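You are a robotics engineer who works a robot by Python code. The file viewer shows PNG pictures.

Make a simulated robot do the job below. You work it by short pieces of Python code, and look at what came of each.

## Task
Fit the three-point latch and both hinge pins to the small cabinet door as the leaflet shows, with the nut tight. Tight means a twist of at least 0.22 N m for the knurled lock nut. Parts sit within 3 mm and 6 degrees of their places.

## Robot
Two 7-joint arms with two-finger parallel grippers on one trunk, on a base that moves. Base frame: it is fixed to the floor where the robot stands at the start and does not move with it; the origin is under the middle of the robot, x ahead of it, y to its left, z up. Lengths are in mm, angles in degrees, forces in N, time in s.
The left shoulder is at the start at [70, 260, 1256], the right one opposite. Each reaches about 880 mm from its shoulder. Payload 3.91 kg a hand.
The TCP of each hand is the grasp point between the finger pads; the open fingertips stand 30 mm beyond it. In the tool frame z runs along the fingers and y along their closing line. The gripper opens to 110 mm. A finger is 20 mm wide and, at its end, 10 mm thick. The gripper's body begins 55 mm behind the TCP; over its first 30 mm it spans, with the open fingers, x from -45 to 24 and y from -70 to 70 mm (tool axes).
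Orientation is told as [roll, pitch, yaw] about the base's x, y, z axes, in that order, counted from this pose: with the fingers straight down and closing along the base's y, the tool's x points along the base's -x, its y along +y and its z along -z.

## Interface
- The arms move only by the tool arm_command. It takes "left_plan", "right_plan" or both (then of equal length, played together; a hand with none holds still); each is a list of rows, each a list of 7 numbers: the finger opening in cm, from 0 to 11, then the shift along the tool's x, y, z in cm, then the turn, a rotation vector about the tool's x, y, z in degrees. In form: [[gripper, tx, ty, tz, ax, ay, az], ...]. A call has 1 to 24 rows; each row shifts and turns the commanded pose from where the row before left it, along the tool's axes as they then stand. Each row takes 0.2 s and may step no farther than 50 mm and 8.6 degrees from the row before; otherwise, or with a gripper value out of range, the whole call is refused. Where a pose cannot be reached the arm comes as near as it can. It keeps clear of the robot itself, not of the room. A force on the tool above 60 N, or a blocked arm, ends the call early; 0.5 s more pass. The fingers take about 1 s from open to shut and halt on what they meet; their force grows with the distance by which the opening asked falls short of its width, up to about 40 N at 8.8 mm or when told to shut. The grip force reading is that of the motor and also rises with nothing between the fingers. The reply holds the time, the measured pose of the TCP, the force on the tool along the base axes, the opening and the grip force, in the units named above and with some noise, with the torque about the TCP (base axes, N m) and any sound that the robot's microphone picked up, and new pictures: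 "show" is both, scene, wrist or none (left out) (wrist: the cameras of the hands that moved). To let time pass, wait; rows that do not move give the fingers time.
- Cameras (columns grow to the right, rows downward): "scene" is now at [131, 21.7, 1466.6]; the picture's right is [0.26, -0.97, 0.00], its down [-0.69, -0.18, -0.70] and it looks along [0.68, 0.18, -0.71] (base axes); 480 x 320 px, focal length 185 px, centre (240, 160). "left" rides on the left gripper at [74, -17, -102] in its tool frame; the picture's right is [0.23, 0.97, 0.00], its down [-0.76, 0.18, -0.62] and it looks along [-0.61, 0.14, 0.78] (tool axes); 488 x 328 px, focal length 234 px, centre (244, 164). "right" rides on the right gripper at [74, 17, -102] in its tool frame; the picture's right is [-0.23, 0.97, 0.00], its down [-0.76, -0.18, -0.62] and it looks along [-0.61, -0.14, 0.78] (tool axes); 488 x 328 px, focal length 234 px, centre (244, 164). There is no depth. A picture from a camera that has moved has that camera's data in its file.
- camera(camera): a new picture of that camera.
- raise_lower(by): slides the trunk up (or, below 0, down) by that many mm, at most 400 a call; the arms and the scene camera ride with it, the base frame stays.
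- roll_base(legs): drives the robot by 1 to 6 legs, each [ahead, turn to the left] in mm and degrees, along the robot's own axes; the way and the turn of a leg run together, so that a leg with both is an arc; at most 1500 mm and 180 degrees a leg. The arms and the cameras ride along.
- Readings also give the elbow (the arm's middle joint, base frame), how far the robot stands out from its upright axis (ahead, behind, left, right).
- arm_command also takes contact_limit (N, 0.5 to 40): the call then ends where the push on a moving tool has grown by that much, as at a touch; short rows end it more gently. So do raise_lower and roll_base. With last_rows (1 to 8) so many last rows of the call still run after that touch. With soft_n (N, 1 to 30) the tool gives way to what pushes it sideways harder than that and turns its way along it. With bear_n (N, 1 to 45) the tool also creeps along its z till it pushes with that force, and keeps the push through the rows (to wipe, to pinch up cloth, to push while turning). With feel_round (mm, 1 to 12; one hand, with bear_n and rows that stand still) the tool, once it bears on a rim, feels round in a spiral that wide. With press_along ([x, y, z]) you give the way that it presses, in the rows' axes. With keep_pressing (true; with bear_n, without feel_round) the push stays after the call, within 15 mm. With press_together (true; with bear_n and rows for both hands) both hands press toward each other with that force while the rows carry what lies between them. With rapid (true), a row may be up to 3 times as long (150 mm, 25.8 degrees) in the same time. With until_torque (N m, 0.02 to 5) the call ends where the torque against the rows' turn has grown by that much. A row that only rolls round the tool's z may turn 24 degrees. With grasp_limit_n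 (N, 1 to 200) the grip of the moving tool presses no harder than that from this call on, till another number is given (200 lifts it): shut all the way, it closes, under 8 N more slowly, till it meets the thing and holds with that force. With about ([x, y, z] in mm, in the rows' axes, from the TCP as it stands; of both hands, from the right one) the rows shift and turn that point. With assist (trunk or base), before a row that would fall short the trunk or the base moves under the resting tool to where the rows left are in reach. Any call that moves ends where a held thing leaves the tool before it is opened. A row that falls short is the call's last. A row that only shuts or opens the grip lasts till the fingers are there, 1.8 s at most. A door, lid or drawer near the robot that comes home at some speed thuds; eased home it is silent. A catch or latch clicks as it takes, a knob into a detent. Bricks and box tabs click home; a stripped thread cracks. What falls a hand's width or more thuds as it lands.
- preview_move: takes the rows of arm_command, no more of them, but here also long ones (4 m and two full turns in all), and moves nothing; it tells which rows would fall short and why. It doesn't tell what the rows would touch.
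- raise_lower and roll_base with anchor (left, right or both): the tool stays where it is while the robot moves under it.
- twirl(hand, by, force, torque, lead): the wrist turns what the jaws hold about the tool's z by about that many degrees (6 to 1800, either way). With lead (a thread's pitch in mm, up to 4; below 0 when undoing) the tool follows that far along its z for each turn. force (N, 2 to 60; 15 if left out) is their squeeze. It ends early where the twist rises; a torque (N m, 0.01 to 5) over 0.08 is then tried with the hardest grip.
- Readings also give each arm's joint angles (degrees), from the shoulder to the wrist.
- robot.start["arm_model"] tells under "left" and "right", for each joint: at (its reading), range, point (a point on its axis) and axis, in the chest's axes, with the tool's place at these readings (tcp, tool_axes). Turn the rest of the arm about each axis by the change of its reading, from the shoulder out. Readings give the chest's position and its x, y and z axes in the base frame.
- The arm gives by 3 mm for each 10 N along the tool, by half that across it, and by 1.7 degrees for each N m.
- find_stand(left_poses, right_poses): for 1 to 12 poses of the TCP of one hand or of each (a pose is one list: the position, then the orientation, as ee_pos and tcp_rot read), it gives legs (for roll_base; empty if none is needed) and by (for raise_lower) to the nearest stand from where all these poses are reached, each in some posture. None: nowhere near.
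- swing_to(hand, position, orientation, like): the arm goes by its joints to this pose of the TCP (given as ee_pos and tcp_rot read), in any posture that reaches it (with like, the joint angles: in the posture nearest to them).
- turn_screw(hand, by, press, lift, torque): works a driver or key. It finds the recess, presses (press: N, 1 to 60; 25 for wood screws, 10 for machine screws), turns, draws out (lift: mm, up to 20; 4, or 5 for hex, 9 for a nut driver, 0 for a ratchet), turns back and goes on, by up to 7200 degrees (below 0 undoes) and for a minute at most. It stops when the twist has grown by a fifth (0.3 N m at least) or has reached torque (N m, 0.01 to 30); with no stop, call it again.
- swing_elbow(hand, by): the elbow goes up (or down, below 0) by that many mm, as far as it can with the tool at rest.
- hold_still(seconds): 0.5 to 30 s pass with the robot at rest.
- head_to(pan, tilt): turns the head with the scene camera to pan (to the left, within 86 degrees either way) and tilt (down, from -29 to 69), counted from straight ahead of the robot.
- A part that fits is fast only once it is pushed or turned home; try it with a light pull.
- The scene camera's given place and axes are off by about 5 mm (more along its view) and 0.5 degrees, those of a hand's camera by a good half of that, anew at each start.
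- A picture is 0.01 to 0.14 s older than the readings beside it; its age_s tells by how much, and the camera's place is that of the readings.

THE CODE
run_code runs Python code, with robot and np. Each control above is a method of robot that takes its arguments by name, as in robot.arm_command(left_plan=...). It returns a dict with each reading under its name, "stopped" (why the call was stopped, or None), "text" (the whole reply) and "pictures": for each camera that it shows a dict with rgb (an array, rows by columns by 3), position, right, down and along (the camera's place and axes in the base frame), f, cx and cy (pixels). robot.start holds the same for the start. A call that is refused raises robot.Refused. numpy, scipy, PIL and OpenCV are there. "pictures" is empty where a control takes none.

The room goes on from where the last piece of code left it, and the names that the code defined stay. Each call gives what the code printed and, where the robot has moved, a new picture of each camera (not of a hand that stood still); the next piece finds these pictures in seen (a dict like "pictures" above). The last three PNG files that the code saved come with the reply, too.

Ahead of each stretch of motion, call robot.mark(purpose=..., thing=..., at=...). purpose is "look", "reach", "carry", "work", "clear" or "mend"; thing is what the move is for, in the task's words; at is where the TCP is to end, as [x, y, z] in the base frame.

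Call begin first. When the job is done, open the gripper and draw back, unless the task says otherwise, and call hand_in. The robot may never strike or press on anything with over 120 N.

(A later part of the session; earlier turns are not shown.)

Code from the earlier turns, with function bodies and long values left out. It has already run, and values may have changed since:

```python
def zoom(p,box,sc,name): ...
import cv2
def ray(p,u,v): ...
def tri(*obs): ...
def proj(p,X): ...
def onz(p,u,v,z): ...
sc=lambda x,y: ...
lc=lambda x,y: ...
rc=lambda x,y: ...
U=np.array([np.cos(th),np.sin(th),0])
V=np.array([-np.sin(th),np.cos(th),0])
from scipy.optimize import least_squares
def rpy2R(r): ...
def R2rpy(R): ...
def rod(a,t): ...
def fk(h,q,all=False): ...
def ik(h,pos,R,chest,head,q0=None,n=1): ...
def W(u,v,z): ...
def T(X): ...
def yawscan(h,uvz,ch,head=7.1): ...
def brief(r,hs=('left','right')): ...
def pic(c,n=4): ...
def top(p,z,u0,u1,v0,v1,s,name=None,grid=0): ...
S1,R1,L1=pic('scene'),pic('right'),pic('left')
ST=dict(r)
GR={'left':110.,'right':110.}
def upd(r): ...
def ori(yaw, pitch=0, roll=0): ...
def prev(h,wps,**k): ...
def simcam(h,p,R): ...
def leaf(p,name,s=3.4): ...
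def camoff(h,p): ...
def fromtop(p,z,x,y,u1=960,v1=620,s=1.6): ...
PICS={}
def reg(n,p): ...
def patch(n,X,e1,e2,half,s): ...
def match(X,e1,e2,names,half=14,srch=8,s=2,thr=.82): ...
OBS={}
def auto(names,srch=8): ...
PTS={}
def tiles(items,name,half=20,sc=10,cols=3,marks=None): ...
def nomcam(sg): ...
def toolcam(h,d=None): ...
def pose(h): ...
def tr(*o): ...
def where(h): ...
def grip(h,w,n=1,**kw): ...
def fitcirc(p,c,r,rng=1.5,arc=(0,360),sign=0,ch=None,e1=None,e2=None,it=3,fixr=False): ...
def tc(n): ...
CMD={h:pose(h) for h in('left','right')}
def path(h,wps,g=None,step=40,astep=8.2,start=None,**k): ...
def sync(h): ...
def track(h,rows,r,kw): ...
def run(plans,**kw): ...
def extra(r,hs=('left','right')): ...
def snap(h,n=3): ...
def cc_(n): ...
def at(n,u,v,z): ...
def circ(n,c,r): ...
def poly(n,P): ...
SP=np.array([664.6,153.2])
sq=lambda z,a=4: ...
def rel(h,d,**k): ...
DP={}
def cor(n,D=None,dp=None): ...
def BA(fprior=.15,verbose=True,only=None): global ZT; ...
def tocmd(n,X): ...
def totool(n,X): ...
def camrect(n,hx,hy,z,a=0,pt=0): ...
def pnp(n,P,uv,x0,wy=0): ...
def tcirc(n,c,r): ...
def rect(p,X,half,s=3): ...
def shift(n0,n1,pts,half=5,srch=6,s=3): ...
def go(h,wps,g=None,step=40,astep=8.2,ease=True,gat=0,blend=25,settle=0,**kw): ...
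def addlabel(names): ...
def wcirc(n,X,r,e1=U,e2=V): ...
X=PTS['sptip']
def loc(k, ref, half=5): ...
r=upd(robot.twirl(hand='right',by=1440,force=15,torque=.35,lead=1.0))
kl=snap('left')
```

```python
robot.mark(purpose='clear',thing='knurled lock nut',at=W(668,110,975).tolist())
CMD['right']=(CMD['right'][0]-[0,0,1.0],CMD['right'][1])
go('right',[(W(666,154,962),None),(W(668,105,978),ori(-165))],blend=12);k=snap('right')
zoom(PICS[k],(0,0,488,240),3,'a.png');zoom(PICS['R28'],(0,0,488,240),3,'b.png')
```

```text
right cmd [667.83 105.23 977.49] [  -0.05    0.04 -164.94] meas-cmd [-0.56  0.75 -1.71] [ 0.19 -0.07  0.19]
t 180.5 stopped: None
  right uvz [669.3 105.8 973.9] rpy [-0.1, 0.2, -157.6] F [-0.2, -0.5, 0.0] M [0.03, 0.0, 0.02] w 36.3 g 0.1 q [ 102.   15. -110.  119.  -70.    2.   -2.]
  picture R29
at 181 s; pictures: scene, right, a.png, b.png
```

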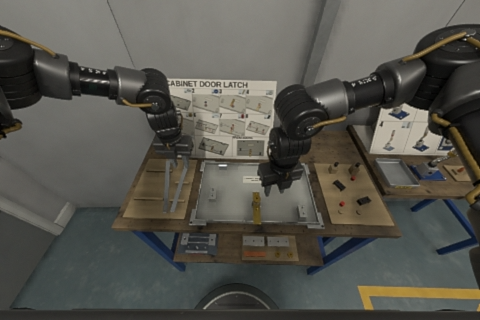

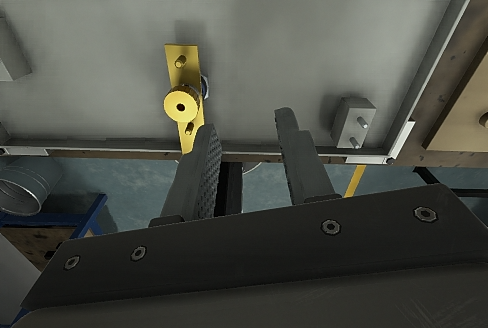

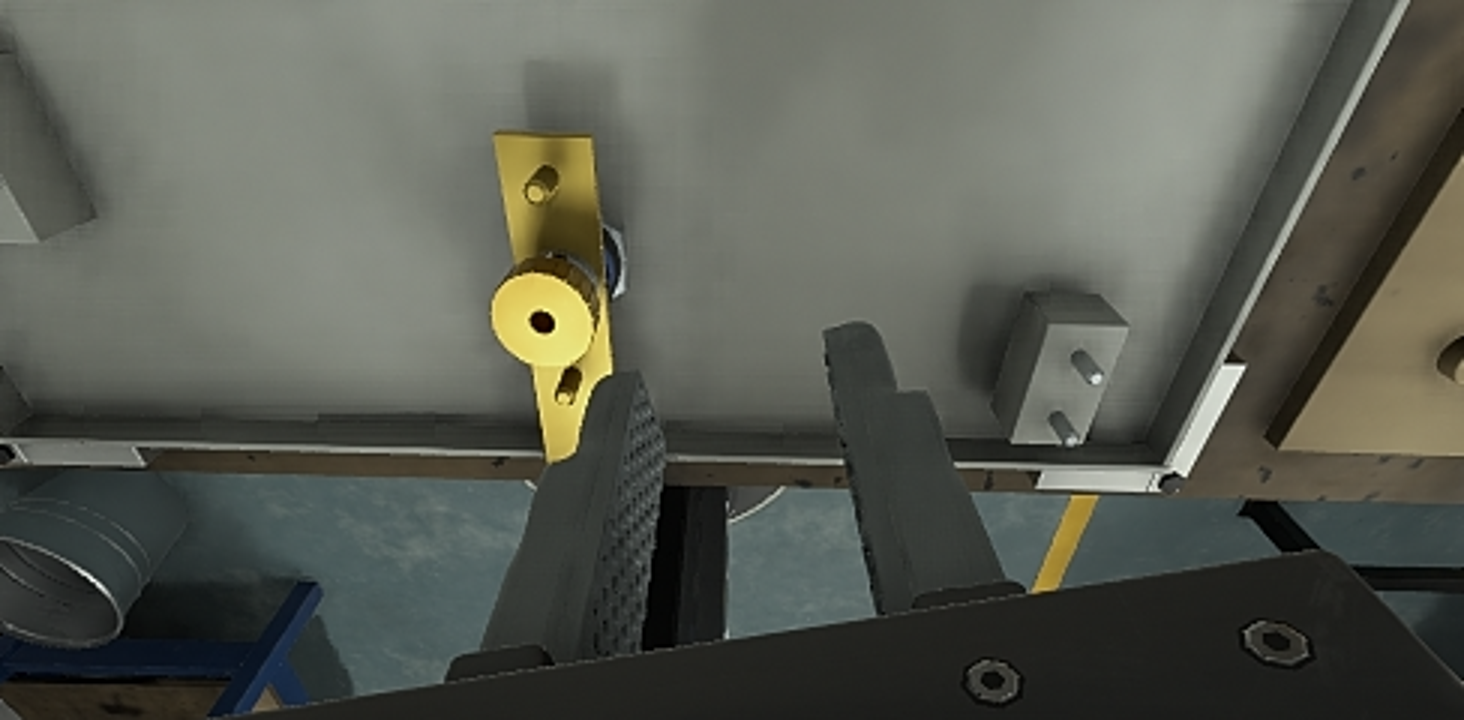

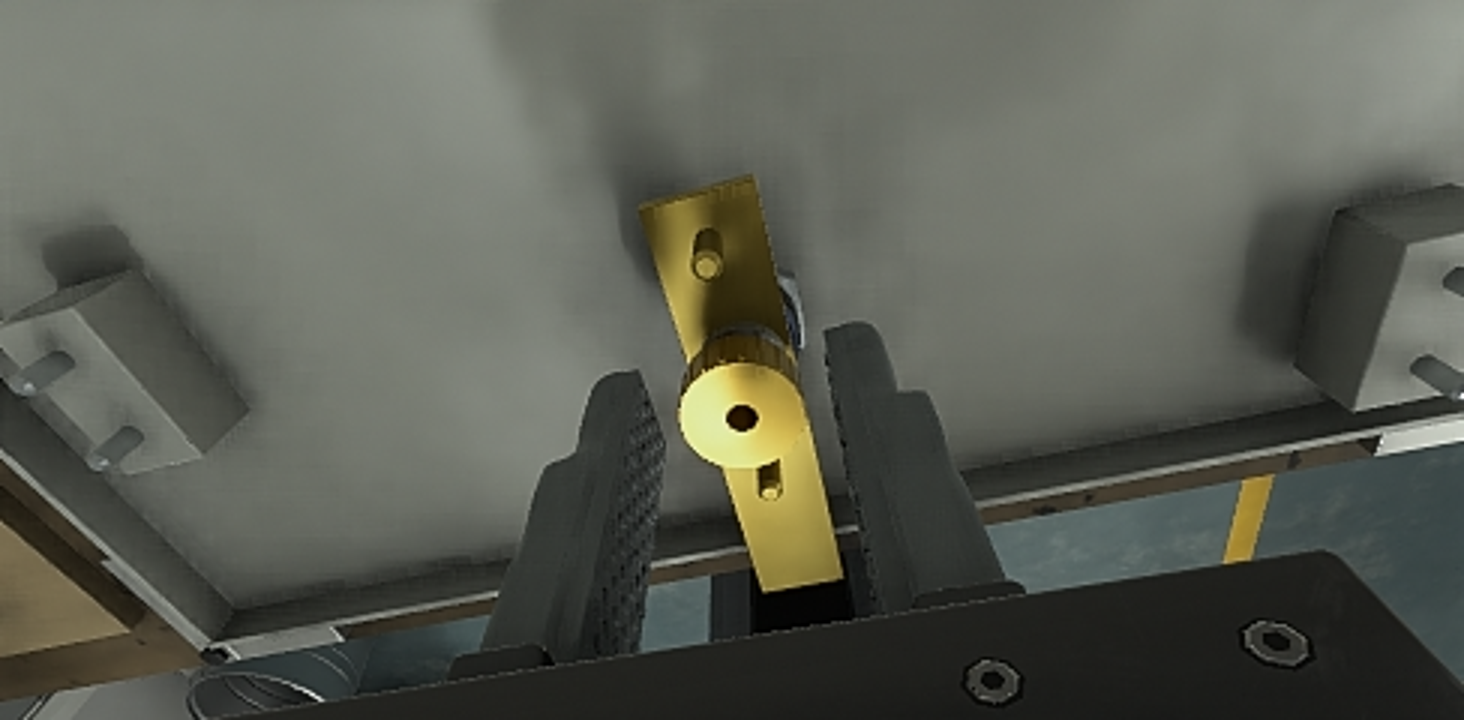

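```python
tiles([('R28',14,125),('R28',37,150),('R28',236,85),('R28',256,160),('R29',362,123),('R29',355,143),('R29',180,62),('R29',189,128),('R4',110,96),('R4',130,101),('L9',91,30),('L9',435,153),('L9',420,169),('L10',339,197),('L10',331,209),('L7',449,175),('L7',427,195),('L15',458,224)],'a.png',half=10,sc=13,cols=6)
```

```text
at 181 s; pictures: a.png
```

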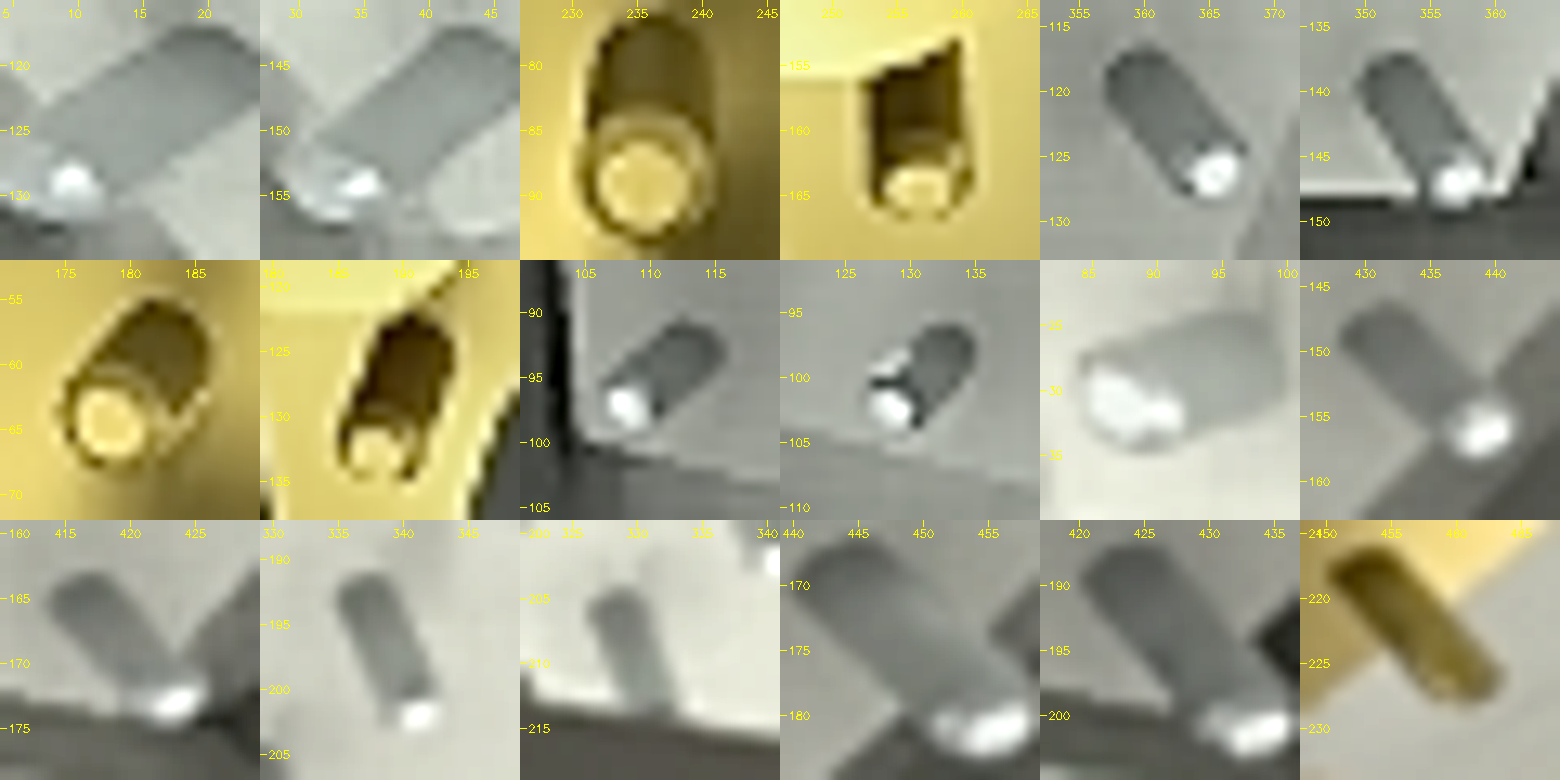

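```python
OBS['stLF']=[('R28',8.3,129.4),('L10',341.1,202.1),('L0',818.5/3,398/3)]
OBS['stLN']=[('R28',32.8,155),('L9',87.3,31.2),('L0',826/3,362/3)]
OBS['stRF']=[('R29',365.4,126.4),('R4',128.6,102.4),('L9',439,156.3),('L7',455.7,181.4),('L0',211/3,241/3)]
OBS['stRN']=[('R29',357.1,147),('R4',108.1,97.3),('L9',423.2,173.1),('L7',433.6,201.5),('L0',194/3,194/3)]
OBS['qF']=[('R28',235.4,89.2),('R29',178.5,64.6),('L15',460.7,226.9)]
OBS['qN']=[('R28',256.6,164.8),('R29',188,132.9)]
OBS['qnut']=[('R28',741.5/3,418/3),('R29',542/3,321.5/3),('L15',449,249.1)]
OBS['qcFR']=[('R28',755/3,181/3),('R29',594/3,138/3),('L15',467.8,212.8)]
OBS['qcFL']=[('R28',638/3,211/3),('R29',494/3,135/3),('L15',451,210.4)]
OBS['scrNR'].append(('R29',1170/3,484/3));OBS['scrNL']+=[('R28',214/3,655/3),('R29',4/3,454/3)]
OBS['bRFL']=[('R29',1047/3,324/3),('R28',1405/3,245/3),('R4',429/3,270/3),('L9',1282/3,407/3)]
OBS['bRNL']=[('R29',1011/3,443/3),('R28',1354/3,411/3),('R4',308/3,238/3),('L9',1201/3,512/3)]
OBS['bRFR']=[('R29',1130/3,325/3),('R4',426/3,326/3),('L9',1345/3,424/3)]
OBS['bLNR']=[('R28',203/3,457/3),('L9',349/3,141/3),('R29',37/3,241/3)]
OBS['bLFR']=[('R28',72/3,307/3),('L10',1052/3,560/3)]
for k_ in('scrFL','rodAH','knLo','stLF'):
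    o=[o for o in OBS[k_] if o[0]=='L10'][0];g=lambda n:PICS[n]['rgb'].mean(2).astype(np.uint8)
    q=cv2.calcOpticalFlowPyrLK(g('L10'),g('L15'),np.float32([[o[1]-.5,o[2]-.5]]),None,winSize=(17,17),maxLevel=1)[0][0]+.5;OBS[k_].append(('L15',*q));print(k_,q-o[1:])
BA(only=('st','q','b','rod','scr'))
```

```text
scrFL [ 1.24 -0.2 ]
rodAH [ 0.76 -0.51]
knLo [ 1.66 -0.03]
stLF [1.94 2.84]
scene [ 1.82 -2.88  0.21  0.3   0.18 -0.2   0.  ] sd [4.4  4.32 5.13 0.39 0.38 0.5  0.27]
left [ 1.26  0.21 -2.69 -0.35  0.04  0.07 -0.13] sd [0.23 0.26 0.37 0.09 0.07 0.06 0.13]
right [-1.15 -2.22  4.   -0.   -0.19 -0.01  0.08] sd [0.18 0.21 0.33 0.07 0.06 0.05 0.12]
ZT 860.72 0.46 npts 198 {'L0': (21, 0.35), 'L1': (39, 0.08), 'L10': (9, 0.13), 'L11': (5, 0.17), 'L15': (8, 0.15), 'L2': (34, 0.14), 'L3': (10, 0.18), 'L5': (1, 0.14), 'L7': (2, 0.07), 'L9': (12, 0.38), 'R0': (13, 0.27), 'R1': (108, 0.08), 'R10': (9, 0.06), 'R11': (8, 0.14), 'R12': (6, 0.11), 'R13': (2, 0.1), 'R15': (7, 0.08), 'R16': (7, 0.07), 'R17': (7, 0.04), 'R18': (9, 0.12), 'R2': (88, 0.08), 'R21': (10, 0.11), 'R22': (7, 0.07), 'R23': (7, 0.05), 'R24': (11, 0.07), 'R28': (12, 0.29), 'R29': (13, 0.24), 'R4': (41, 0.11), 'R5': (36, 0.09), 'R6': (34, 0.1), 'R7': (25, 0.16), 'R8': (12, 0.12), 'R9': (10, 0.07), 'S1': (1, 0.03)}
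scrNR [593.56 -52.96 874.01] [0.37 0.18 0.29 0.28 0.35 0.03 0.57 0.38]
scrFR [847.67 -51.61 874.13] [0.22 0.37]
brdFL [853.52 -87.6  868.49] [0.07 0.06 0.09]
brdNL [604.41 -88.93 868.92] [0.11 0.47 0.91 0.48]
rodBH [632.4  454.47 872.71] [0.17 0.32 0.17]
scrNL [591.76 360.98 872.41] [0.44 0.31 0.78 0.12 0.36 1.48]
rodBFL [830.68 504.12 883.17] [0.07 0.07]
rodBFR [833.32 491.6  885.89] [0.13 0.19]
scrFL [845.64 361.91 873.12] [0.15 0.06 0.13]
rodAH [827.24 422.12 882.58] [0.13 0.05 0.13]
stLF [701.81 303.27 898.49] [0.96 0.84 0.25 1.5 ]
stLN [681.13 304.17 897.29] [0.86 0.38 0.67]
stRF [647.73   3.59 898.21] [0.24 0.17 0.38 0.05 0.95]
stRN [626.55   3.38 898.03] [0.13 0.23 0.45 0.1  1.02]
qF [692.34 154.38 897.87] [0.19 0.19 0.16]
qN [636.81 153.78 899.82] [0.1  0.12]
qnut [664.6  154.21 908.78] [0.13 0.17 0.1 ]
qcFR [701.91 142.11 883.86] [0.27 0.25 0.31]
qcFL [702.23 166.1  885.04] [0.1  0.29 0.57]
bRFL [658.86  16.74 886.48] [0.43 0.31 0.13 0.94]
bRNL [617.5   15.67 886.86] [0.24 0.74 0.95 0.62]
bRFR [658.3   -7.78 885.15] [0.2  0.29 0.18]
bLNR [672.41 290.79 887.01] [0.39 0.03 0.63]
bLFR [712.61 293.42 884.18] [0.07 0.09]
at 181 s; pictures: none, as the robot has not moved
```

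```python
OBS['stLF'][-1]=('L15',342.1,202.0)
c1,e1=tr(('R5',416/3,388/3),('R19',307.5,35),('R0',200+402/4,695/4));c2,e2=tr(('R5',745/3,497/3),('R1',)+fromtop(R1,865,1357,268)[1:],('R19',477,118));print(c1,e1,c2,e2)
robot.mark(purpose='reach',thing='first red cap of the latch',at=W(c1[0],c1[1],904).tolist())
go('right',[(W(c1[0],c1[1]+30,965),ori(-180)),(W(c1[0],c1[1],935),None)],g=28,settle=1)
k=snap('left')
tiles([(k,258,36),(k,220,180)],'a.png',half=24,sc=14,cols=2)
```

```text
[ 671.5  -138.85  881.62] [0.64, 2.38, 0.34] [ 778.33 -214.08  883.86] [0.2, 0.16, 0.92]
   right cmd [ 672.17 -139.25  935.79] [   0.07    0.02 -179.98] meas-cmd [ 2.24 -1.32  2.64] [-0.22 -0.07  0.06]
t 182.7 stopped: None
  right uvz [ 673.7 -141.2  935.8] rpy [0.2, 0.1, -172.8] F [-0.2, 1.3, -1.5] M [0.0, 0.0, -0.01] w 28.4 g 0.1 q [ 101.   53. -119.  120.  -69.   -4.  -23.]
  picture L16
at 183 s; pictures: scene, right, a.png
```

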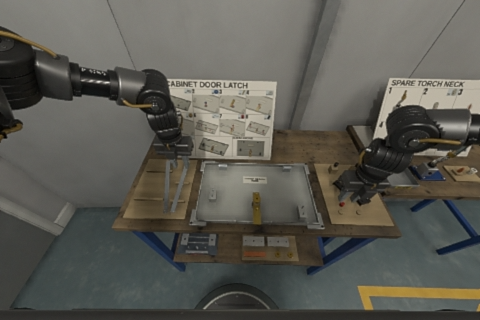

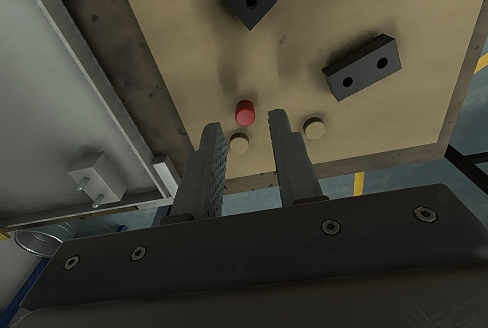

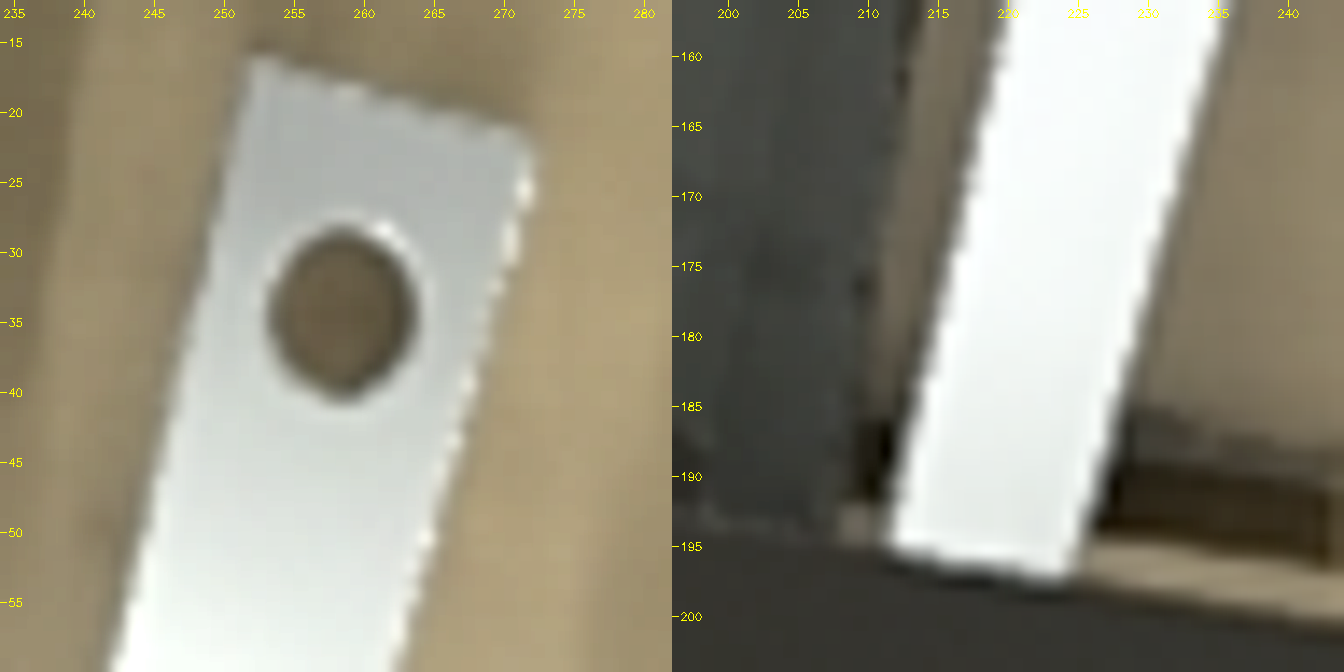

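```python
ch=np.array(ST['chest position']);print(ch)
for uvz,yaw,pit in[((685,468,900),13,3.5),((692,209,910),-270,0),((637,99,910),-90,0)]:
    q0=np.array(ST['left_joint angles']);q0[6]=np.clip(160+yaw,-170,170);print(uvz,ik('left',W(*uvz),ori(yaw,pit),ch,8.5,q0))
Hh=T(onz(cor('L15'),258.5,34.4,882.6));E=T(onz(cor('L15'),218.3,195,882.6));yaw=np.degrees(np.arctan2(Hh[1]-E[1],Hh[0]-E[0]));print(Hh,E,yaw,where('left'),T(CMD['left'][0]),DP['L15'])
Rg=ori(yaw-180);pg=W(*Hh)-Rg@[55,0,23]
go('left',[(pg+[0,0,22],Rg),(pg,Rg)],g=26,step=14,blend=8,settle=1);k=snap('left')
def rodrect(n,hx,hy,z,a=0,pt=0):
    Rr=rod([0,0,1],a)@rod([0,1,0],pt);f=lambda P:proj(tc(n),np.array(P,float)@Rr.T+[hx,hy,z]);t=np.linspace(0,2*np.pi,33)
    return [f([(9,6,0),(9,-6,0),(-150,-6,0),(-150,6,0),(9,6,0)]),f(np.c_[3.3*np.cos(t),3.3*np.sin(t),0*t])]
tiles([(k,245,110,rodrect(k,55,0,23))],'a.png',half=100,sc=5,cols=1)
```

```text
[ 209.6  232.9 1253.8]
(685, 468, 900) (np.float64(11.747033204847526), array([ 77.22,  40.09, -90.28, 113.32, -84.  , -14.41, 172.  ]))
(692, 209, 910) (np.float64(0.002766137769695704), array([  93.29,   -3.18, -111.79,   94.19,  -67.85,    1.72,  -84.34]))
(637, 99, 910) (np.float64(0.00016626593351294408), array([  93.61,  -20.25, -111.81,   85.97,  -67.2 ,    4.96,  105.16]))
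  exact left [778.43 423.24 950.72] [  0.42   0.01 179.23]
[827.23 421.85 882.6 ] [671.76 425.64 882.6 ] -1.3989609805599916 [778.43 423.24 950.72] [779.82 422.85 953.86] [ 0.13 -0.17  0.06  0.04 -0.04  0.07]
   left cmd [772.05 423.67 904.98] [  0.08   0.01 178.64] meas-cmd [-0.67  1.62 -2.07] [-0.27 -0.03  0.13]
t 184.2 stopped: None
  left uvz [771.4 422.8 902.8] rpy [0.3, 0.1, -174.2] F [0.6, 0.3, 0.7] M [0.01, 0.02, 0.0] w 26.2 g 0.0 q [  98.   22. -123.   94.  -59.    5.  -21.]
  picture L17
at 184 s; pictures: scene, left, a.png
```

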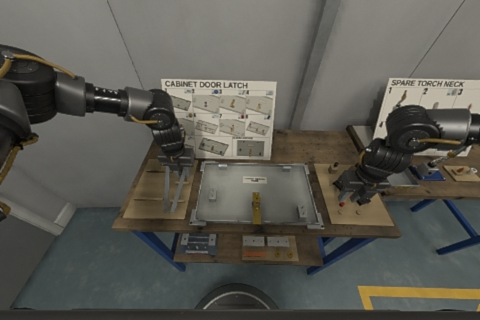

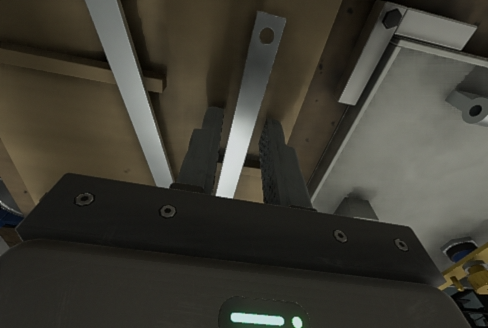

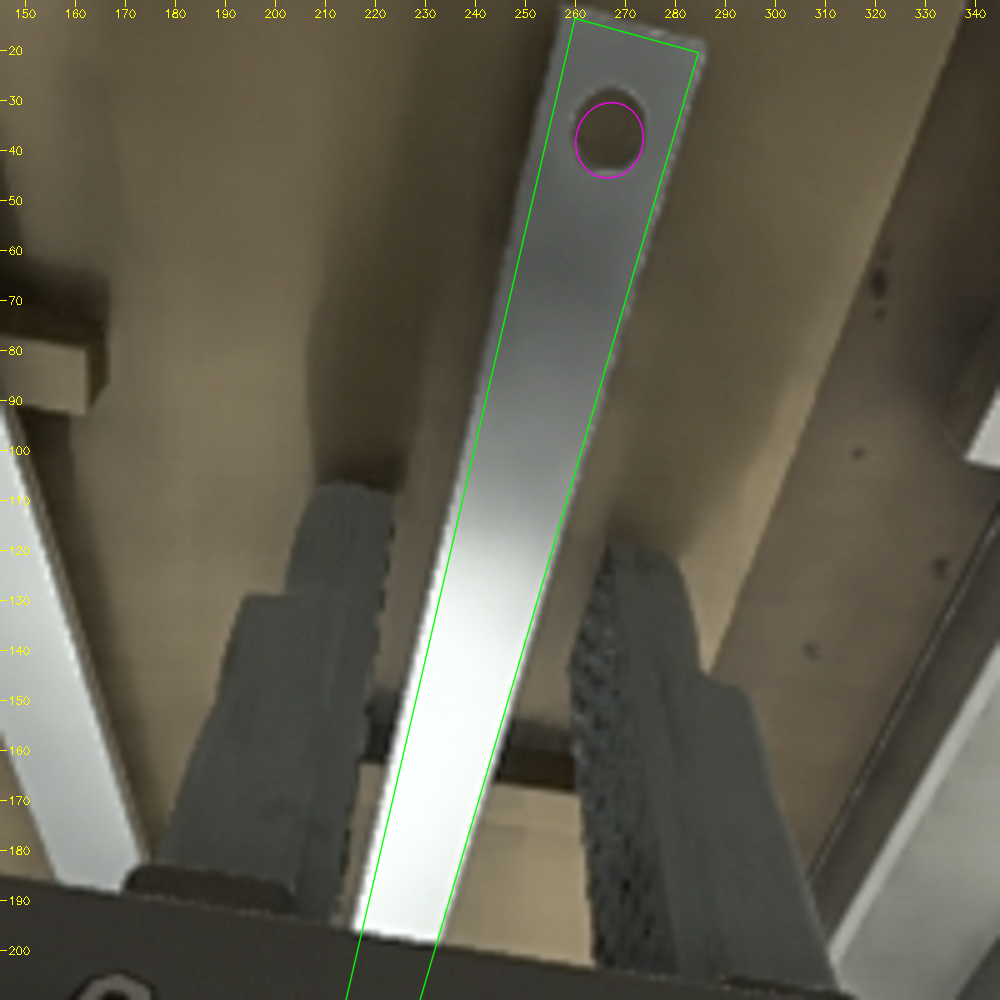

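```python
a,b=T(PTS['rodBH']),T((PTS['rodBFL']+PTS['rodBFR'])/2);dB=(b-a)/np.linalg.norm(b-a);yB=np.degrees(np.arctan2(dB[1],dB[0]));pB_=np.degrees(np.arcsin(dB[2]));print(a,b,yB,pB_)
RB=ori(yB,pB_);gB=W(*a)-RB@[55,0,25];print(T(gB),T(RB[:,0]))
for dz in(0,60,120,170):
    print(dz,ik('left',gB,RB,ch+[0,0,dz],8.5,[95,25,-140,105,-50,5,165]))
prev('left',[(W(740,440,960),ori(-90)),(gB+[0,0,40],RB),(gB,RB)],step=100,astep=20)
```

```text
[632.4  454.47 872.71] [832.   497.86 884.53] 12.265002354363837 3.310306103053031
[684.64 465.82 900.85] [-0.98 -0.21 -0.06]
0 (np.float64(10.97875664000441), array([ 77.61,  39.7 , -90.67, 113.48, -84.  , -14.13, 172.  ]))
60 (np.float64(0.001954358993232783), array([  77.26,   36.76, -102.97,  109.24,  -73.18,  -19.61,  172.  ]))
120 (np.float64(0.00026191002995236434), array([  84.76,   28.59, -130.51,  103.3 ,  -48.08,  -16.83,  172.  ]))
170 (np.float64(9.00730974775845e-05), array([  81.77,   23.6 , -138.77,   96.24,  -38.05,  -15.7 ,  170.82]))
12 left hand would fall short: row 11, 12 (row 11: joint 5, 7 at its end (1 is at the shoulder); short by 3.0 mm and 6.0 degrees; the last pose is in reach with the trunk moved by -50.0 mm; with assist the robot looks for a place from which the rows are in reach)
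at 184 s; pictures: scene
```

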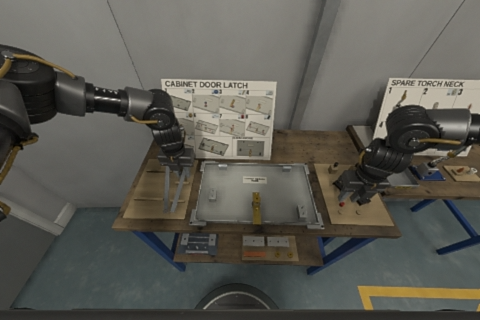

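```python
grip('left',0)
PF=np.array([692.3,154.3]);BL=np.array([691.8,303.8])
robot.mark(purpose='carry',thing='first latch rod',at=W(692.2,210,910).tolist())
go('left',[(W(770,420,965),None),(W(725,260,960),ori(-269.8)),(W(709,211,935),None)],blend=25,settle=1);k=snap('left')
zoom(PICS[k],(0,0,488,240),3,'b.png')
tiles([(k,275,50,rodrect(k,56,0,21)+[circ(k,(*PF,898.3),2.2)])],'a.png',half=50,sc=9,cols=1)
```

```text
left cmd [772.05 423.67 904.98] [  0.08   0.01 178.64] meas-cmd [-0.27  1.06 -1.64] [-0.21 -0.02  0.1 ]
t 185.0 stopped: None
  left uvz [771.6 422.8 902.7] rpy [0.3, 0.1, -174.2] F [0.3, 1.1, -0.1] M [0.02, -0.02, -0.01] w 13.2 g 39.8 q [  98.   22. -123.   94.  -59.    5.  -22.]
   > left_mean force: [0.01, 0.06, 0.06]
   left cmd [709.05 211.72 933.66] [ 0.    0.13 90.32] meas-cmd [ 0.15  2.41 -4.47] [-0.44  0.01  0.4 ]
t 188.7 stopped: None
  left uvz [709.7 212.  931.6] rpy [0.0, 0.4, 97.7] F [0.2, 0.0, -2.0] M [-0.04, 0.03, -0.01] w 13.2 g 40.1 q [ 103.   -6. -123.   95.  -54.   10.  -81.]
  picture L18
at 189 s; pictures: scene, left, b.png, a.png
```

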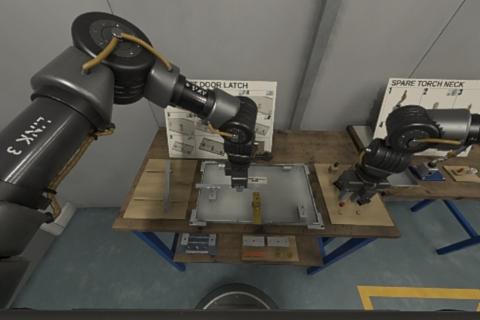

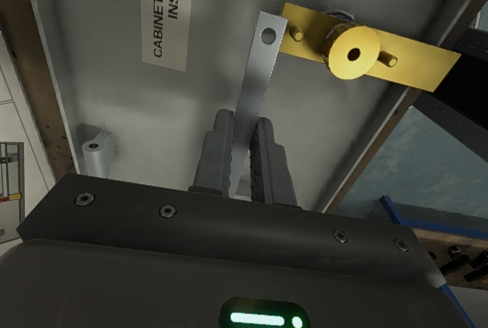

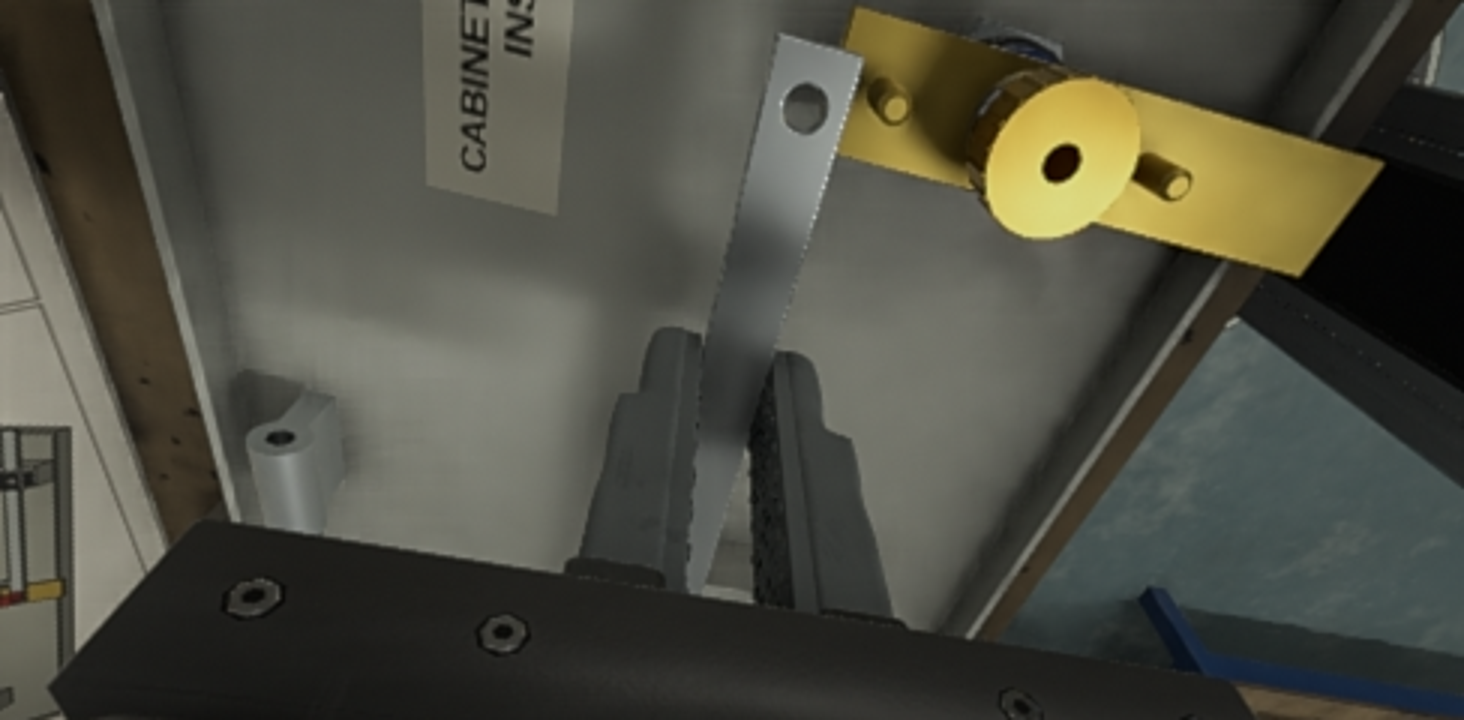

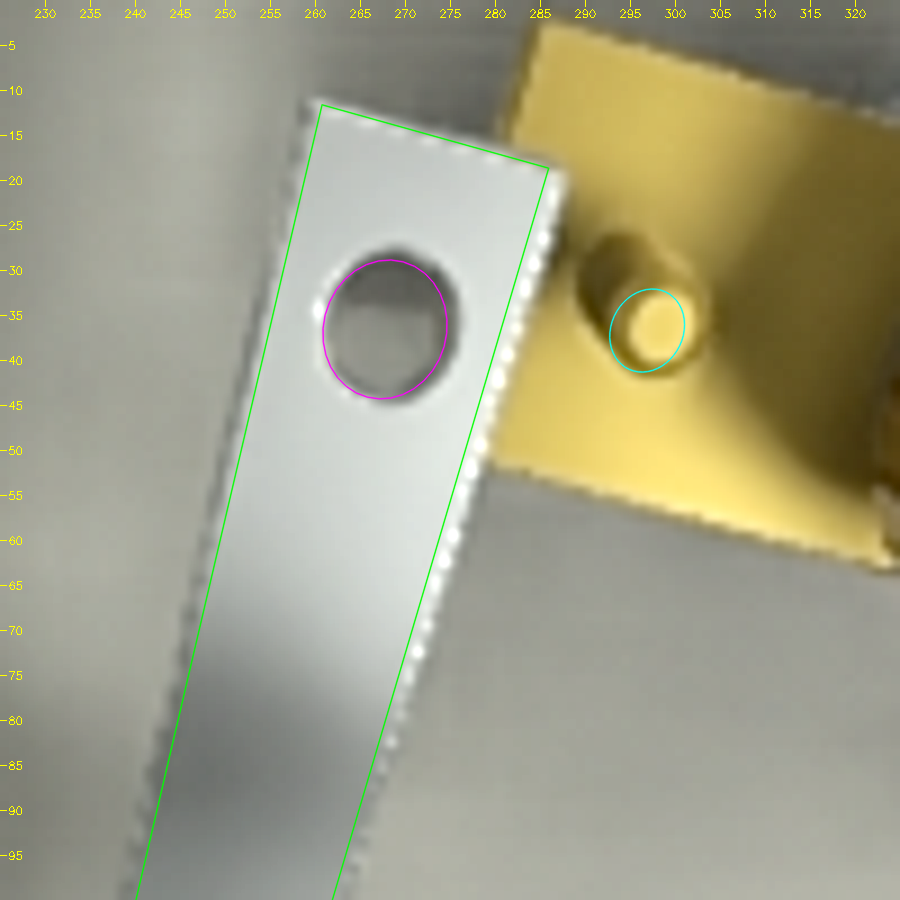

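```python
OBS['qF'].append(('L18',298.4,36.5));OBS['qN'].append(('L18',1177/3,186/3));OBS['qnut'].append(('L18',1062/3,163/3));OBS['qcFR'].append(('L18',285.3,2.3))
OBS['lblNL']=[('L18',557/3,215/3),('L0',632/3,429/3),('L10',1335/3,472/3),('R1',)+fromtop(R1,865,664,327)[1:]]
OBS['lblFL']=[('L18',426/3,185/3),('L0',631/3,465/3),('L10',1403/3,401/3),('R1',)+fromtop(R1,865,664,278)[1:]]
OBS['qtR']=[('L18',1385/3,164/3),('R28',842/3,579/3)];OBS['qtL']=[('L18',1299/3,277/3),('R28',762/3,592/3)]
BA(only=('st','q','bL','lbl'))
hq=fitcirc(tc('L18'),[56,0,21],3.5,sign=1);print(hq)
pf=totool('L18',PTS['qF']);bl=totool('L18',W(*BL,898));print(pf,bl,np.degrees(np.arctan2(pf[1]-bl[1],pf[0]-bl[0])),T(tocmd('L18',PTS['qF'])),T(tocmd('L18',W(*BL,898))))
def edges(n,xs,z,ys):
    from scipy.ndimage import gaussian_filter1d as gf,map_coordinates as mc
    c=tc(n);g=c['rgb'].mean(2)
    for x_ in xs:
        o=[]
        for y0 in ys:
            t=np.linspace(y0-2,y0+2,81);m=proj(c,np.array([[[x_+d,y,z] for y in t] for d in np.linspace(-3,3,9)]))-.5
            G=gf(mc(g,[m[...,1],m[...,0]],order=3).mean(0),5,order=1,mode='nearest');o.append(t[np.abs(G).argmax()])
        print(x_,np.round(o,2),np.mean(o).round(2))
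edges('L18',[60,40,20,-30,-50],21,[-7,7]);edges('L17',[60,40,20,-30,-50],21,[-7,7])
```

```text
scene [ 1.8  -2.84  0.2   0.3   0.18 -0.2   0.  ] sd [4.4  4.33 5.13 0.39 0.38 0.5  0.27]
left [ 1.26  0.32 -2.84 -0.32  0.04  0.07 -0.11] sd [0.22 0.25 0.37 0.08 0.07 0.06 0.13]
right [-1.17 -2.23  4.05  0.   -0.18 -0.    0.08] sd [0.17 0.21 0.33 0.07 0.06 0.05 0.12]
ZT 860.57 0.45 npts 202 {'L0': (23, 0.36), 'L1': (39, 0.08), 'L10': (11, 0.13), 'L11': (5, 0.17), 'L15': (8, 0.19), 'L18': (8, 0.25), 'L2': (34, 0.14), 'L3': (10, 0.18), 'L5': (1, 0.14), 'L7': (2, 0.08), 'L9': (12, 0.38), 'R0': (13, 0.27), 'R1': (110, 0.09), 'R10': (9, 0.06), 'R11': (8, 0.14), 'R12': (6, 0.11), 'R13': (2, 0.1), 'R15': (7, 0.08), 'R16': (7, 0.07), 'R17': (7, 0.04), 'R18': (9, 0.12), 'R2': (88, 0.08), 'R21': (10, 0.11), 'R22': (7, 0.07), 'R23': (7, 0.05), 'R24': (11, 0.07), 'R28': (14, 0.2), 'R29': (13, 0.23), 'R4': (41, 0.11), 'R5': (36, 0.1), 'R6': (34, 0.09), 'R7': (25, 0.16), 'R8': (12, 0.11), 'R9': (10, 0.07), 'S1': (1, 0.03)}
lblNR [755.16 109.36 863.14] [0.06 0.25 0.45 0.31]
lblFR [785.46 109.51 863.16] [0.19 0.16 0.44 0.12]
stLF [702.15 303.69 897.59] [0.13 0.18 0.15 0.19]
stLN [681.12 304.27 897.11] [0.84 0.36 0.66]
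stRF [647.73   3.63 898.08] [0.21 0.17 0.39 0.06 0.92]
stRN [626.54   3.42 897.89] [0.09 0.24 0.46 0.1  0.98]
qF [692.54 154.45 898.29] [0.23 0.15 0.24 0.09]
qN [637.6  153.73 900.57] [0.2  0.18 0.37]
qnut [664.81 154.19 909.14] [0.15 0.31 0.19 0.35]
qcFR [702.09 142.28 884.3 ] [0.2  0.39 0.32 0.38]
qcFL [702.4  166.11 885.45] [0.07 0.22 0.48]
bLNR [672.46 290.84 886.95] [0.49 0.07 0.84]
bLFR [712.62 293.41 884.1 ] [0.06 0.08]
lblNL [754.67 199.23 862.96] [0.43 0.77 0.26 0.28]
lblFL [784.68 199.38 863.08] [0.08 0.18 0.13 0.12]
qtR [589.69 141.9  885.32] [0.11 0.09]
qtL [587.09 166.31 882.53] [0.16 0.08]
(array([56.21,  0.39, 21.  ]), 3.65, 0.03)
[57.86 17.4  33.64] [-91.48  16.6   32.69] 0.30536264133458113 [691.97 153.69 900.15] [691.93 303.03 900.76]
60 [-6.3  7.2] 0.45
40 [-7.1  7.1] 0.0
20 [-7.2  6.3] -0.45
-30 [-6.75  7.1 ] 0.17
-50 [-6.7   6.95] 0.13
60 [-7.4  6.5] -0.45
40 [-7.5   6.45] -0.52
20 [-7.25  6.25] -0.5
-30 [-7.45  6.2 ] -0.62
-50 [-7.5   6.15] -0.67
at 189 s; pictures: none, as the robot has not moved
```

```python
Rr=ori(90.15);hole=np.array([56.2,.35,0]);pt=W(691.97,153.7,926.7)-Rr@hole
go('left',[(pt,Rr)],step=9,settle=1,contact_limit=3);k=snap('left')
tiles([(k,268,36,[tcirc(k,(56.2,.35,21),3.65),tcirc(k,(56.2,.35,26.5),2.1)]),(k,268,36)],'a.png',half=20,sc=15,cols=2)
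```

```text
left cmd [692.03 209.61 926.66] [ 0.02 -0.06 90.16] meas-cmd [-0.47 -0.96 -0.13] [0.19 0.08 0.04]
t 189.9 stopped: None
  left uvz [691.7 208.2 925.5] rpy [0.0, 0.0, 97.2] F [0.0, -0.7, -1.3] M [-0.04, -0.02, 0.01] w 13.2 g 39.9 q [ 103.   -7. -122.   98.  -55.    9.  -78.]
  picture L19
at 190 s; pictures: scene, left, a.png
```

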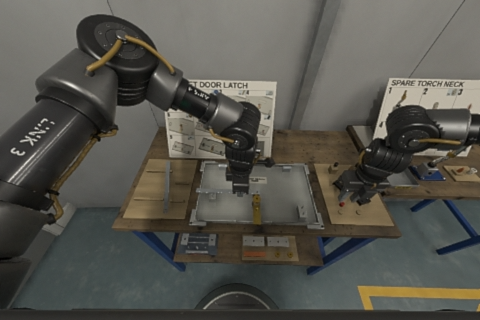

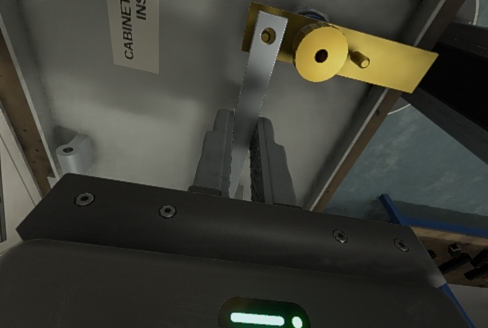

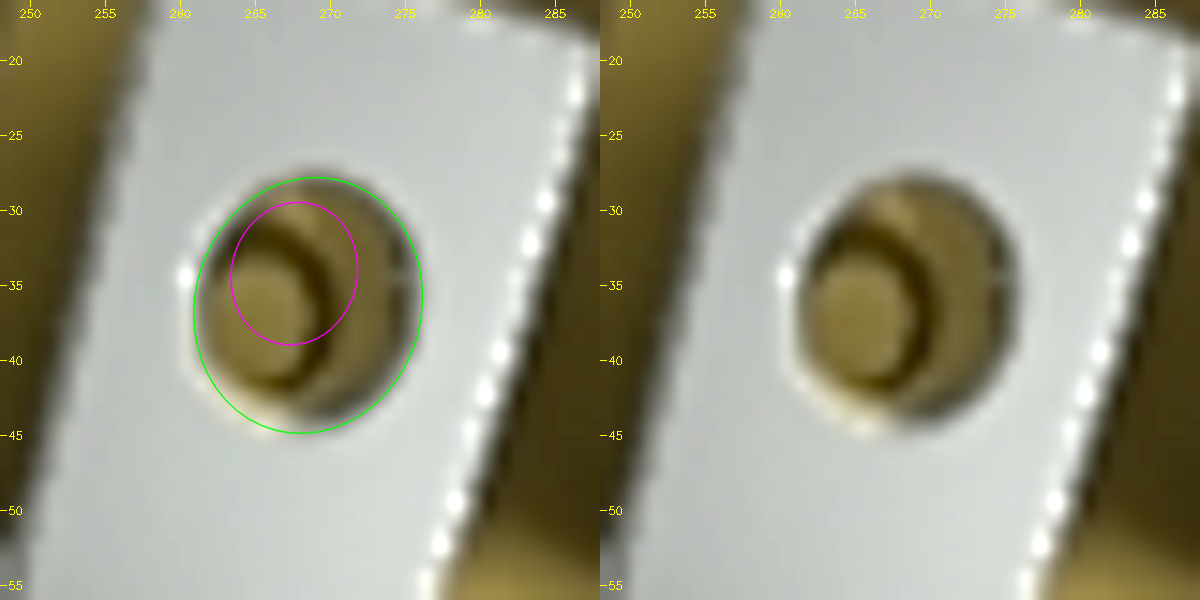

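```python
def carry_obs(ref,k,keys,half=4,srch=7,thr=.85):
    a,b=cor(ref),cor(k);s=3
    for key in keys:
        X=PTS[key];o=[o for o in OBS[key] if o[0]==ref]
        if o:X=onz(a,o[0][1],o[0][2],X[2])
        if not all(5<proj(c,X)[0]<483 and 5<proj(c,X)[1]<215 for c in(a,b)):continue
        c=cv2.matchTemplate(rect(b,X,half+srch),rect(a,X,half),cv2.TM_CCOEFF_NORMED);y,x=np.unravel_index(c.argmax(),c.shape)
        if c.max()<thr or min(x,y)==0 or max(x,y)==c.shape[0]-1:print('  no',key,round(float(c.max()),2));continue
        dx=.5*(c[y,x-1]-c[y,x+1])/(c[y,x-1]-2*c[y,x]+c[y,x+1]);dy=.5*(c[y-1,x]-c[y+1,x])/(c[y-1,x]-2*c[y,x]+c[y+1,x])
        OBS[key]=[o for o in OBS[key] if o[0]!=k]+[(k,*proj(b,X+U*((x+dx)/s-srch)+V*((y+dy)/s-srch)))]
def resect(k):
    ks=[q for q in OBS if q in PTS and any(o[0]==k for o in OBS[q])];P=np.array([PTS[q] for q in ks]);Q=np.array([[o[1:] for o in OBS[q] if o[0]==k][0] for q in ks])
    def f(d):
        e=proj(cor(k,dp=d),P)-Q;n2=(e**2).sum(1)/1.+1e-9
        return np.r_[(e*np.sqrt(2*(np.sqrt(1+n2)-1)/n2)[:,None]).ravel(),d/[1.2,1.2,1.2,.1,.1,.1]*.3]
    r=least_squares(f,np.zeros(6));DP[k]=r.x;print('  resect',k,r.x,dict(zip(ks,np.linalg.norm(proj(cor(k),P)-Q,axis=1).round(2).tolist())))
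KL=['qN','qnut','lblNL','lblFL','qtR','qtL','qcFL']
carry_obs('L18','L19',KL);OBS['qF'].append(('L19',264.8,37.2));resect('L19')
pf=totool('L19',PTS['qF']);bl=totool('L19',W(*BL,898));pf2=onz(tc('L19'),264.8,37.2,pf[2]);ang=np.degrees(np.arctan2(pf[1]-bl[1],pf[0]-bl[0]));print(pf,pf2,bl,ang)
p,R=CMD['left'];Rn=R@rod([0,0,1],ang-.13);pt=p+R@[pf2[0],pf2[1],0]-Rn@hole
r=go('left',[(pt-[0,0,.5],Rn),(pt-[0,0,18],None)],step=1.7,ease=False,blend=.3,contact_limit=3);k=snap('left')
tiles([(k,268,36,[tcirc(k,(56.2,.35,21),3.65),tcirc(k,(56.2,.35,11),2.1)]),(k,268,36)],'a.png',half=20,sc=15,cols=2)
```

```text
resect L19 [-0.51 -0.01 -0.55  0.06 -0.02  0.08] {'qF': 0.52, 'qN': 0.41, 'qnut': 0.18, 'qcFL': 9.2, 'lblNL': 0.08, 'lblFL': 0.24, 'qtR': 0.33, 'qtL': 0.65}
[54.23 -0.14 28.52] [54.31 -0.39 28.52] [-95.13   0.31  29.11] -0.17367617108723293
   left cmd [692.25 211.15 910.91] [ 0.   -0.02 90.39] meas-cmd [-0.74 -1.19  0.  ] [-0.11 -0.08 -0.24]
t 193.1 stopped: stopped in row 12 (left hand): the force on the tool changed by as much as was asked; the commanded pose now lies on the row's line, as far along as the tool got
  left uvz [691.5 209.4 910.2] rpy [0.0, -0.1, 97.4] F [0.3, 0.8, -1.4] M [-0.03, 0.0, 0.02] w 13.2 g 40.1 q [ 102.   -7. -124.   97.  -53.    8.  -78.]
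  picture L20
at 193 s; pictures: scene, left, a.png
```

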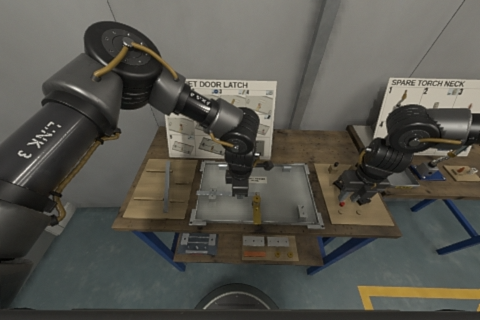

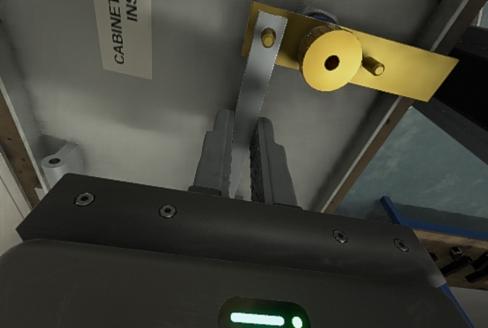

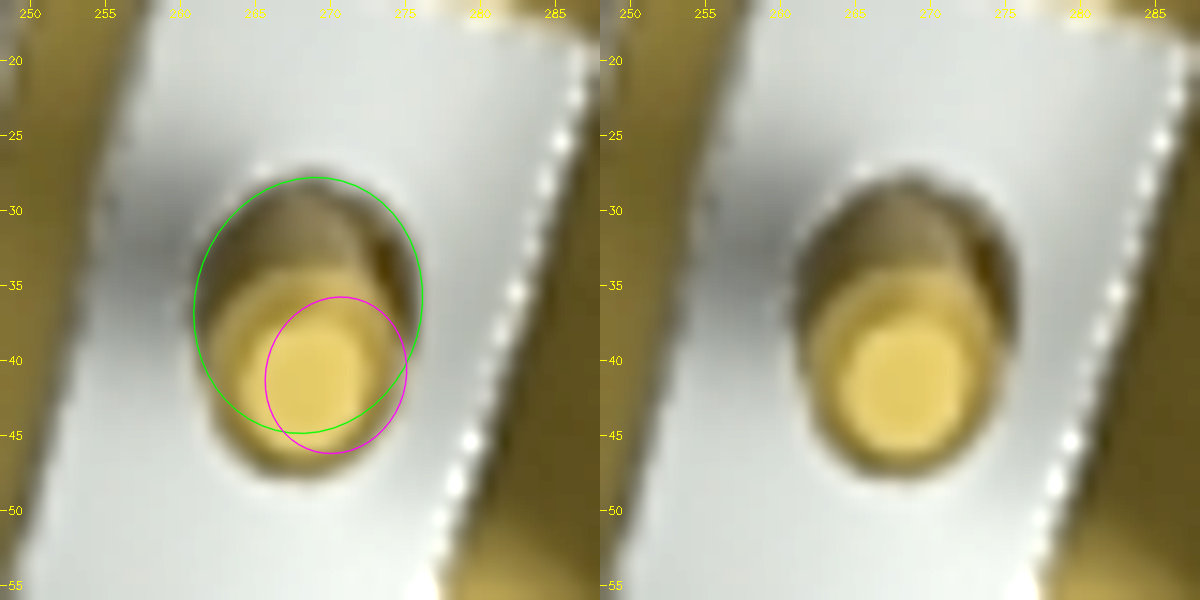

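```python
OBS['qcFL']=[o for o in OBS['qcFL'] if o[0]!='L19']
for x_,y_ in[(952,401),(950,421),(1030,421),(1026,443)]:print(T(onz(cor('L3'),x_/3,y_/3,879.3)))
robot.mark(purpose='clear',thing='first latch rod',at=W(692,300,965).tolist())
grip('left',24)
go('left',[(W(692.3,211.2,950),None),(W(690,320,968),ori(-225))],blend=20);k=snap('left')
tiles([(k,*proj(cor(k),W(*BL,890)))],'a.png',half=60,sc=7,cols=1)
RB=ori(yB-180,-pB_);gB=PTS['rodBH']-RB@[-50,0,25]
robot.mark(purpose='reach',thing='second latch rod',at=gB.tolist())
go('left',[(gB+[0,0,55],RB),(gB+[0,0,28],None)],g=27,settle=1);k=snap('left')
zoom(PICS[k],(100,0,400,220),4,'b.png')
```

```text
[675.52 475.14 879.3 ]
[668.48 473.82 879.3 ]
[670.28 449.42 879.3 ]
[662.17 447.88 879.3 ]
   left cmd [692.25 211.15 910.91] [ 0.   -0.02 90.39] meas-cmd [-0.92 -0.73 -0.36] [-0.05 -0.05 -0.17]
t 194.1 stopped: None
  left uvz [691.1 209.6 909.9] rpy [0.0, -0.1, 97.4] F [-0.1, 1.0, 0.5] M [0.0, 0.01, 0.02] w 24.1 g 0.1 q [ 102.   -7. -124.   97.  -53.    8.  -78.]
   > left_mean force: [0.07, 0.34, -0.36]
   left cmd [690.41 320.7  967.98] [  0.04   0.02 134.99] meas-cmd [ 1.38  2.34 -0.05] [-0.14  0.04 -0.03]
t 196.2 stopped: None
  left uvz [690.9 321.1 967.2] rpy [0.4, 0.2, 142.0] F [-0.2, 0.0, -0.2] M [-0.01, -0.01, 0.01] w 24.1 g 0.0 q [ 107.   12. -120.  113.  -59.    6.  -38.]
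  picture L21
   left cmd [679.23 464.7  928.2 ] [   0.06    3.3  -167.72] meas-cmd [-1.61 -0.38 -1.15] [-0.19 -0.01  0.04]
t 198.6 stopped: None
  left uvz [678.  463.4 927.9] rpy [0.2, 3.3, -160.5] F [0.2, -0.2, -0.8] M [-0.01, -0.01, -0.02] w 26.8 g 0.2 q [ 103.   33. -124.  121.  -61.   -7.    4.]
  picture L22
at 199 s; pictures: scene, left, a.png, b.png
```

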